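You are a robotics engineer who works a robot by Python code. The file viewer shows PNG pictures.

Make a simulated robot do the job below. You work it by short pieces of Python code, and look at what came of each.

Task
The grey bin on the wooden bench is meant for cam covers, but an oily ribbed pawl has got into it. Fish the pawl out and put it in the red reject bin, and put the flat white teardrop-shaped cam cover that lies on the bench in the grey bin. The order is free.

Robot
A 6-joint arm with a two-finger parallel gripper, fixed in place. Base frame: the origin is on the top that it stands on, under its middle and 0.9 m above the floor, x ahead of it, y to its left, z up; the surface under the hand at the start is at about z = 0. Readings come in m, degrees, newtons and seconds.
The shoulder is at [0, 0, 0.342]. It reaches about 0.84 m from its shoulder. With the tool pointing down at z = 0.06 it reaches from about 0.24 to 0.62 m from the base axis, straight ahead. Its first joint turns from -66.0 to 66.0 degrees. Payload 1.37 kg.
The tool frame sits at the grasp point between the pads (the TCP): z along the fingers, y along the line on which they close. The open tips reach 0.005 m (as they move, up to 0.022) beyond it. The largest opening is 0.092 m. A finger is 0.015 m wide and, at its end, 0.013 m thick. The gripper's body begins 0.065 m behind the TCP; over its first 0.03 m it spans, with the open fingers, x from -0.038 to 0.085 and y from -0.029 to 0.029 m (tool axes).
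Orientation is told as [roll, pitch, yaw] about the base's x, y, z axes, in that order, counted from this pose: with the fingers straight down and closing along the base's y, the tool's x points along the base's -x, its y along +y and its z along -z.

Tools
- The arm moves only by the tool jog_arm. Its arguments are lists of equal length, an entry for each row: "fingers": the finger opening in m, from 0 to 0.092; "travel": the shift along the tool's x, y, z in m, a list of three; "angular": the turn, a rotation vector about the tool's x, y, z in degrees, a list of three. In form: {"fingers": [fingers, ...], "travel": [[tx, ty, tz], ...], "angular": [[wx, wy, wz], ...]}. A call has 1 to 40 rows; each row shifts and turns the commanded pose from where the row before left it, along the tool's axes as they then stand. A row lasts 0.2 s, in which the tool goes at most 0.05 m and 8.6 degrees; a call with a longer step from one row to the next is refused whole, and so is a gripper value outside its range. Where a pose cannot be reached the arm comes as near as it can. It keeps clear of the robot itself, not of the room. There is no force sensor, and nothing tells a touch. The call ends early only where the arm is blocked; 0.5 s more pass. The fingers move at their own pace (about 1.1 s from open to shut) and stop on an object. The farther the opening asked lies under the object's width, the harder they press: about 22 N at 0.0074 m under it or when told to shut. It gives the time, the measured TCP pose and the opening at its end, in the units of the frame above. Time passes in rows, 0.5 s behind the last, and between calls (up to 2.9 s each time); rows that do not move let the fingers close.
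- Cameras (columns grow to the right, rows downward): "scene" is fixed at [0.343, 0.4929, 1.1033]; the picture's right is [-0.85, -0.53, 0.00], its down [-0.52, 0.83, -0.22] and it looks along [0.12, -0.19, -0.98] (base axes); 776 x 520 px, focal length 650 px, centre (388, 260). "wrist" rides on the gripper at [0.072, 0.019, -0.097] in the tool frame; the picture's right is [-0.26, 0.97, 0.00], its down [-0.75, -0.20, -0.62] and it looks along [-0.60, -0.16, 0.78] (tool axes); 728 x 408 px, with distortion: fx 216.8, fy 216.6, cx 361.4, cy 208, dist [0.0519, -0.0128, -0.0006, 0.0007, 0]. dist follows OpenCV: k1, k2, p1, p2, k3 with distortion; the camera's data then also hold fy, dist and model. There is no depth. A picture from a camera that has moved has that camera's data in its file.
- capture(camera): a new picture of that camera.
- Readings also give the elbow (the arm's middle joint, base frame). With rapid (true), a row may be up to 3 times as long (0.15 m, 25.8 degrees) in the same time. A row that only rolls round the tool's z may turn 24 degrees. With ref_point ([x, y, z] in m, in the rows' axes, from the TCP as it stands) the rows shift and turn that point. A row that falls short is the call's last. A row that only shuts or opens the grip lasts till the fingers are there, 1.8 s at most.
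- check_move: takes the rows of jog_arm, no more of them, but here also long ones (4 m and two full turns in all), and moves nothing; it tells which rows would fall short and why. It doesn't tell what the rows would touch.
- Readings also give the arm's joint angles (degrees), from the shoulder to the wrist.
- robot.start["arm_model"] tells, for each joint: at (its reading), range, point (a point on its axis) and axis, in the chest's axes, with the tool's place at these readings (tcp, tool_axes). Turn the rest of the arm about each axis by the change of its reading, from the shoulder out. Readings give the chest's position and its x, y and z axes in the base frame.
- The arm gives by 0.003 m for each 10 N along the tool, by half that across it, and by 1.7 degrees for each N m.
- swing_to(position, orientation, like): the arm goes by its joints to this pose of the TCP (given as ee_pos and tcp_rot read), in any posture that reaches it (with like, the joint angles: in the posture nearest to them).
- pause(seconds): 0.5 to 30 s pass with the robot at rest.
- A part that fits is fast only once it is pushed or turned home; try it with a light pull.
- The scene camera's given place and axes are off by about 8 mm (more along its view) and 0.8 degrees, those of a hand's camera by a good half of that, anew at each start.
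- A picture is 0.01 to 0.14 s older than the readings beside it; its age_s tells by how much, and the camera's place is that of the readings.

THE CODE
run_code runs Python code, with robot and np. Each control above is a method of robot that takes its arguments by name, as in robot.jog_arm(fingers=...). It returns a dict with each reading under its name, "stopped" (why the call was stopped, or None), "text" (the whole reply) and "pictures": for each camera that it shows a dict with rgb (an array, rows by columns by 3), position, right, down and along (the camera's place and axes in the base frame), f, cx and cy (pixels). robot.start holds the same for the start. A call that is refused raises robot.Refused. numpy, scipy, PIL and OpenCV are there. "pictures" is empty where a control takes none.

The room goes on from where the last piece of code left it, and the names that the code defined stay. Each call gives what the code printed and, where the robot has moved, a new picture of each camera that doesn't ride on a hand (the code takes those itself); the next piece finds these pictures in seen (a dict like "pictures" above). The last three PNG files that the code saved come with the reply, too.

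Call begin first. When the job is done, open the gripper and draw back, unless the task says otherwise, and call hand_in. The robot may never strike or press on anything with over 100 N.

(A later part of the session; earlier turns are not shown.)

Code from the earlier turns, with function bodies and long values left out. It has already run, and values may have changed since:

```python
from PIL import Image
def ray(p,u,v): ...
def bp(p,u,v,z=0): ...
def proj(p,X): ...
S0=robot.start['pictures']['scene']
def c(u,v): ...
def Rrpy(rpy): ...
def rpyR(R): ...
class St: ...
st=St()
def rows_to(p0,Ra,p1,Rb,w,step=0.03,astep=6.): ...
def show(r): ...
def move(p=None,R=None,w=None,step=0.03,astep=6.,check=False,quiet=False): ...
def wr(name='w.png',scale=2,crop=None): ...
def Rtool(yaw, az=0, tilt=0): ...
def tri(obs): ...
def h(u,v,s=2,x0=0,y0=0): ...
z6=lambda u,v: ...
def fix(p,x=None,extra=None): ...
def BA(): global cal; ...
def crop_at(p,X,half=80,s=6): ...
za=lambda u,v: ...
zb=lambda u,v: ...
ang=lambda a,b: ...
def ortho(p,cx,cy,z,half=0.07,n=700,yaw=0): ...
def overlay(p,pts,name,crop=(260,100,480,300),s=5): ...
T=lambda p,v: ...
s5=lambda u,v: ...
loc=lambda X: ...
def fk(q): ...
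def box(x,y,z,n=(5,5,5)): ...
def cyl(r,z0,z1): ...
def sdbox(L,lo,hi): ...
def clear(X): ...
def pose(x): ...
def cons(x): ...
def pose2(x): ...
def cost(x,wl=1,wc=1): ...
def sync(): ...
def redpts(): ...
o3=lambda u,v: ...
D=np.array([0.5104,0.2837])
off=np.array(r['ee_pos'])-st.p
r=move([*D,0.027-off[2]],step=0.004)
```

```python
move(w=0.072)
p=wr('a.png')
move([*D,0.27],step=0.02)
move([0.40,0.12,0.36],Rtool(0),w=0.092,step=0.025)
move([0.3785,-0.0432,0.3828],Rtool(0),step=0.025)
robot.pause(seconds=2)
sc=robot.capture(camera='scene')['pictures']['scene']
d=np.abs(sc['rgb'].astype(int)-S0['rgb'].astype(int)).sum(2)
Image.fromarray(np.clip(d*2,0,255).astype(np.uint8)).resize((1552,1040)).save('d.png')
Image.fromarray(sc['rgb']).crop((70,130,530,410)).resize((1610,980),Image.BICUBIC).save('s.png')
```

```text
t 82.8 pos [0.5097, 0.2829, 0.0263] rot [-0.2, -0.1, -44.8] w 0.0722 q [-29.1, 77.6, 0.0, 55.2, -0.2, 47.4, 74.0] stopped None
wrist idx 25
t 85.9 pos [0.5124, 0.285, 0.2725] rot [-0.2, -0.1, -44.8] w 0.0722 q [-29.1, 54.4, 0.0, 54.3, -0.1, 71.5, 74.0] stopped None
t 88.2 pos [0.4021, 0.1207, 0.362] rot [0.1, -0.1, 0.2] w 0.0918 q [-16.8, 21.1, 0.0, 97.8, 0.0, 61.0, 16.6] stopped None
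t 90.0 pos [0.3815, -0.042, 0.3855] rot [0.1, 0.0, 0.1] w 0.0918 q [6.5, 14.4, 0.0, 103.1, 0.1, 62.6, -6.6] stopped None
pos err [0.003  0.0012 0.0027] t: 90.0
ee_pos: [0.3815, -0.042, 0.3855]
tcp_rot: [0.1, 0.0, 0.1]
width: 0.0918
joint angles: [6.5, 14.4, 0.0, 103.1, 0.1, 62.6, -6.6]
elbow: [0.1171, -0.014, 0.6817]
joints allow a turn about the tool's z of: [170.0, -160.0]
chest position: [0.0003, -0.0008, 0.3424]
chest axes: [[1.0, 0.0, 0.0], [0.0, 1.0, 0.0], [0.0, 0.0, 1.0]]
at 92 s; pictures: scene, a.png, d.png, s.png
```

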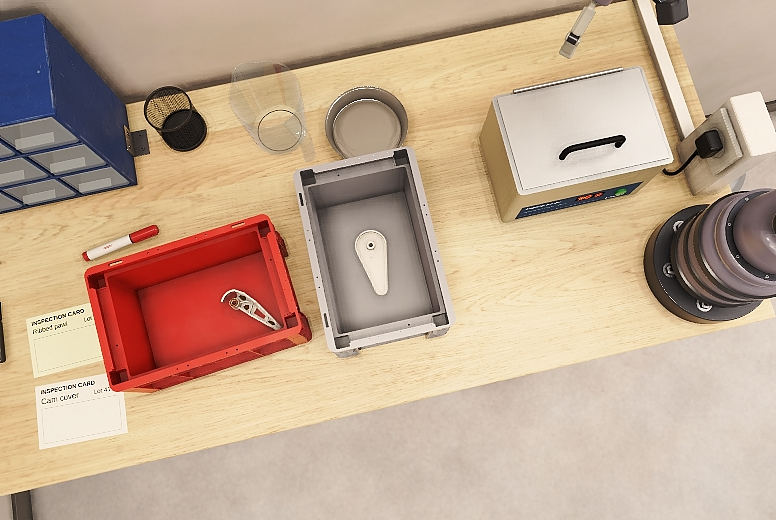

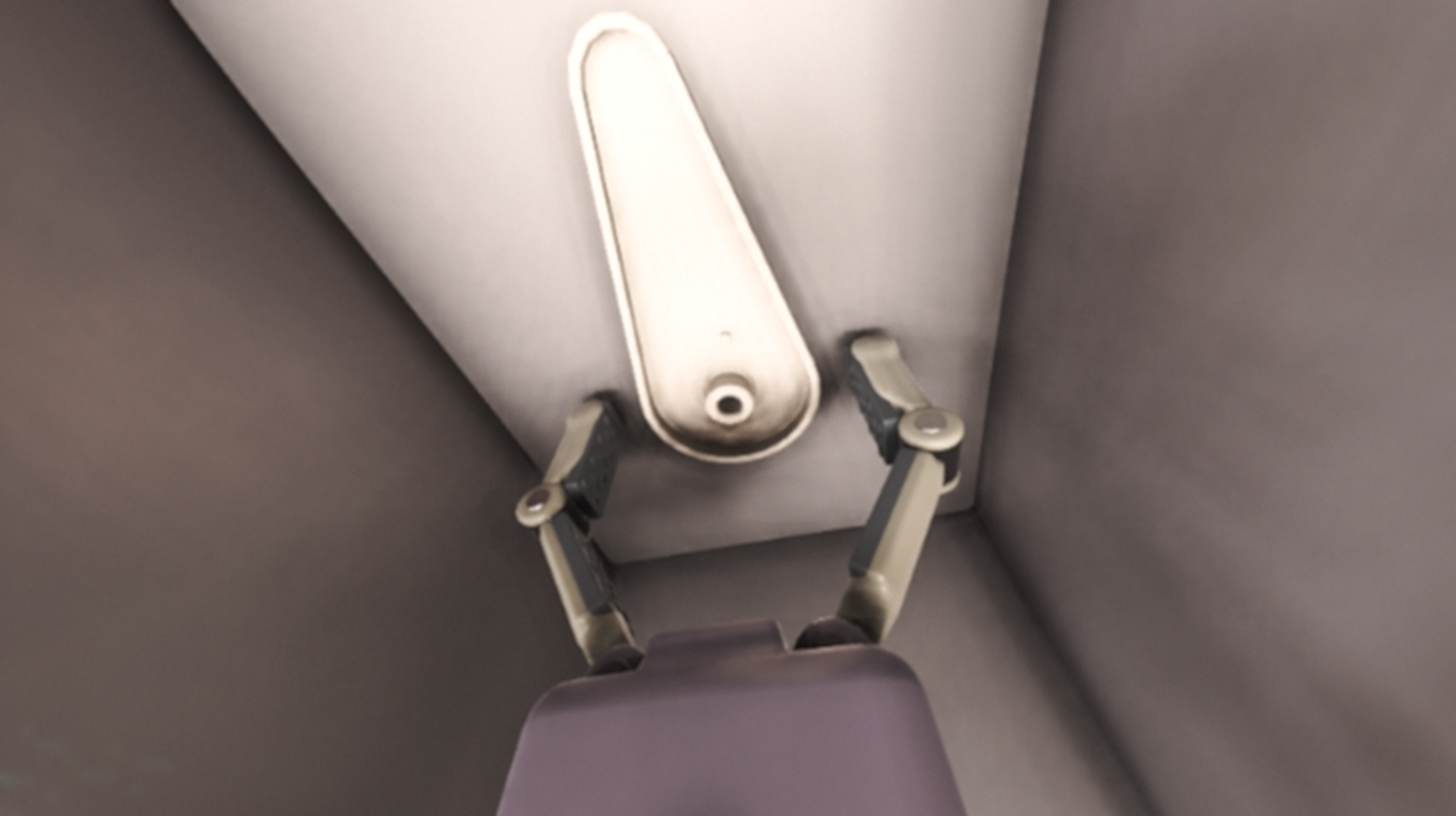

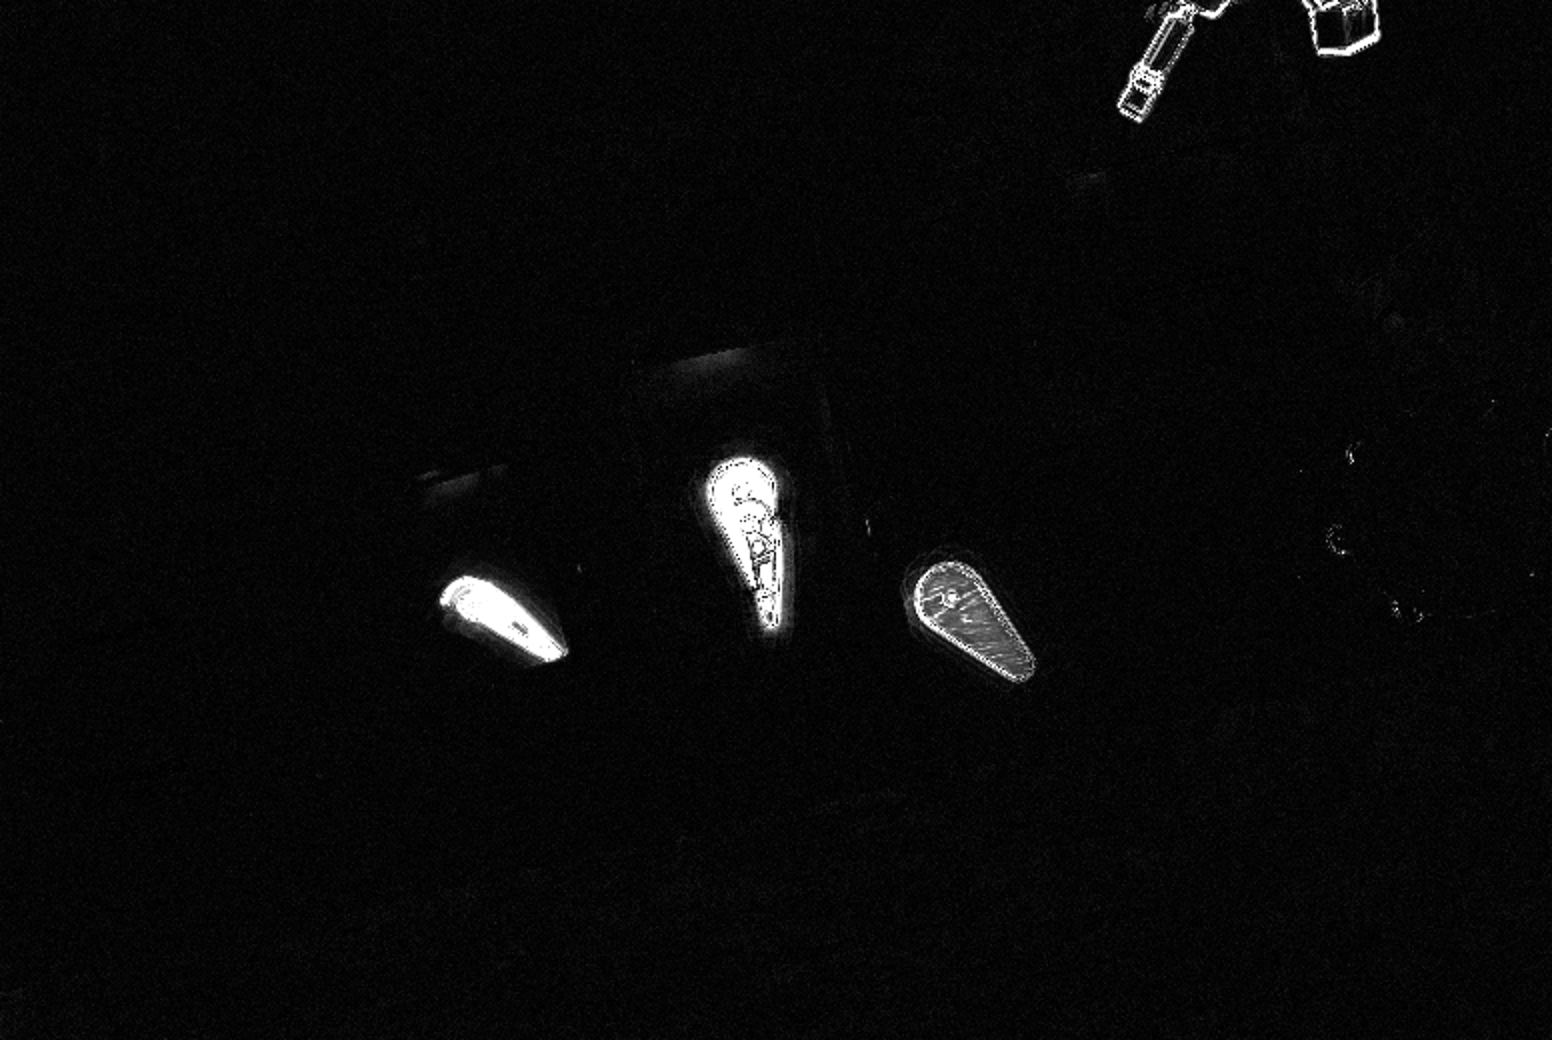

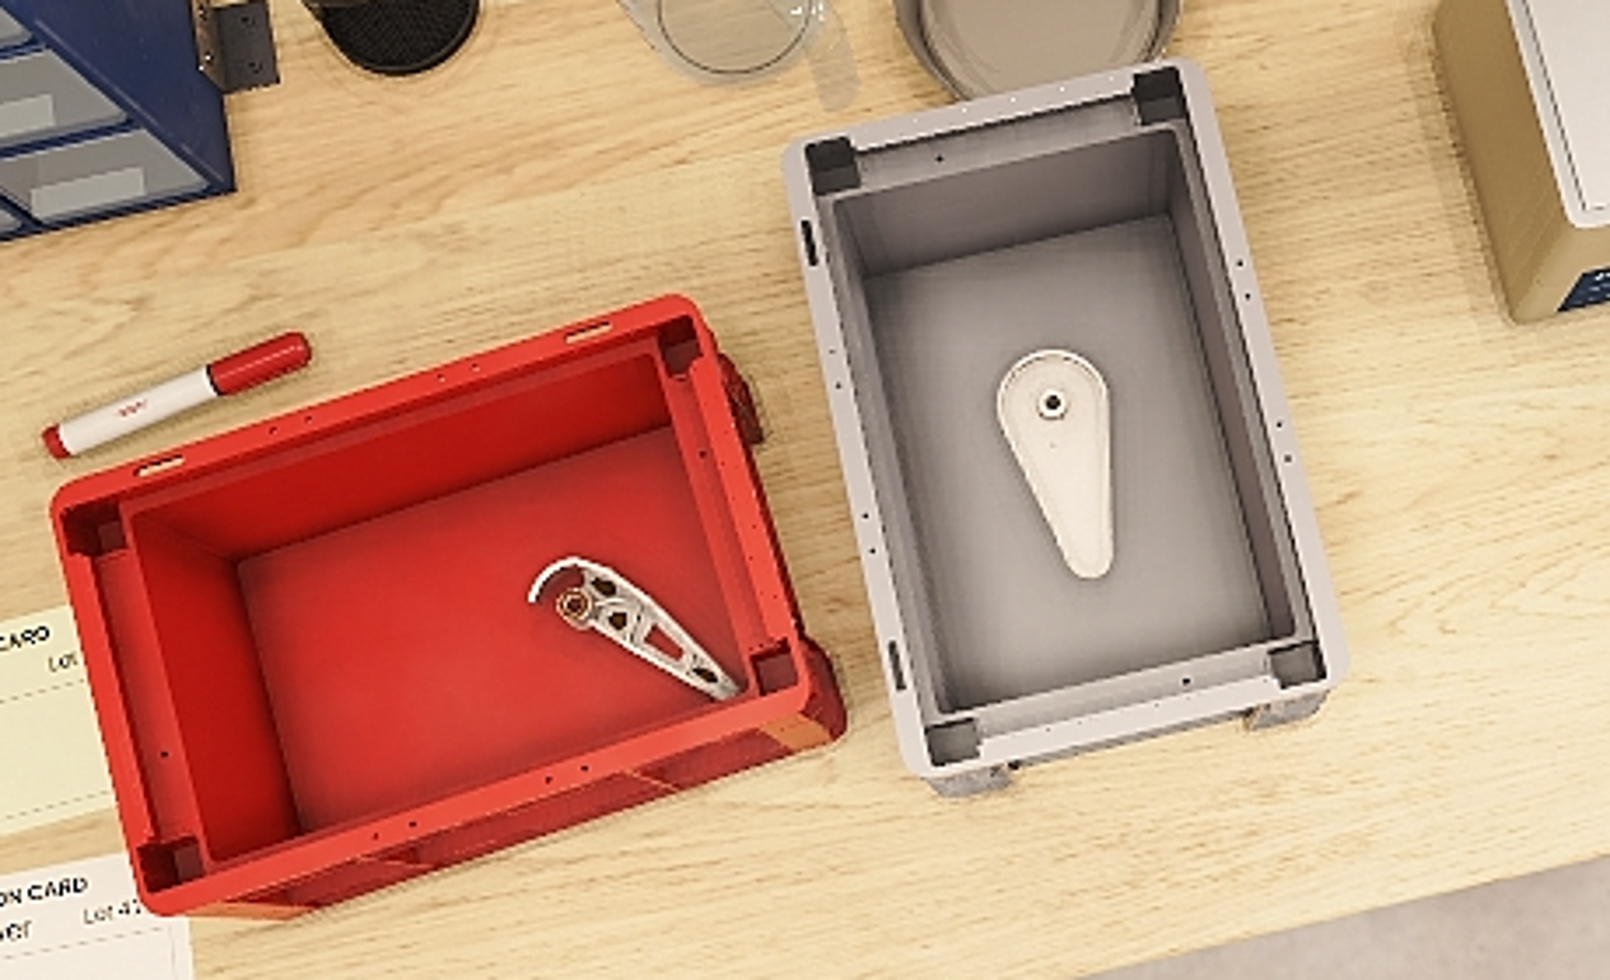

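Request:
hand_in()

```text
Handed in.
```

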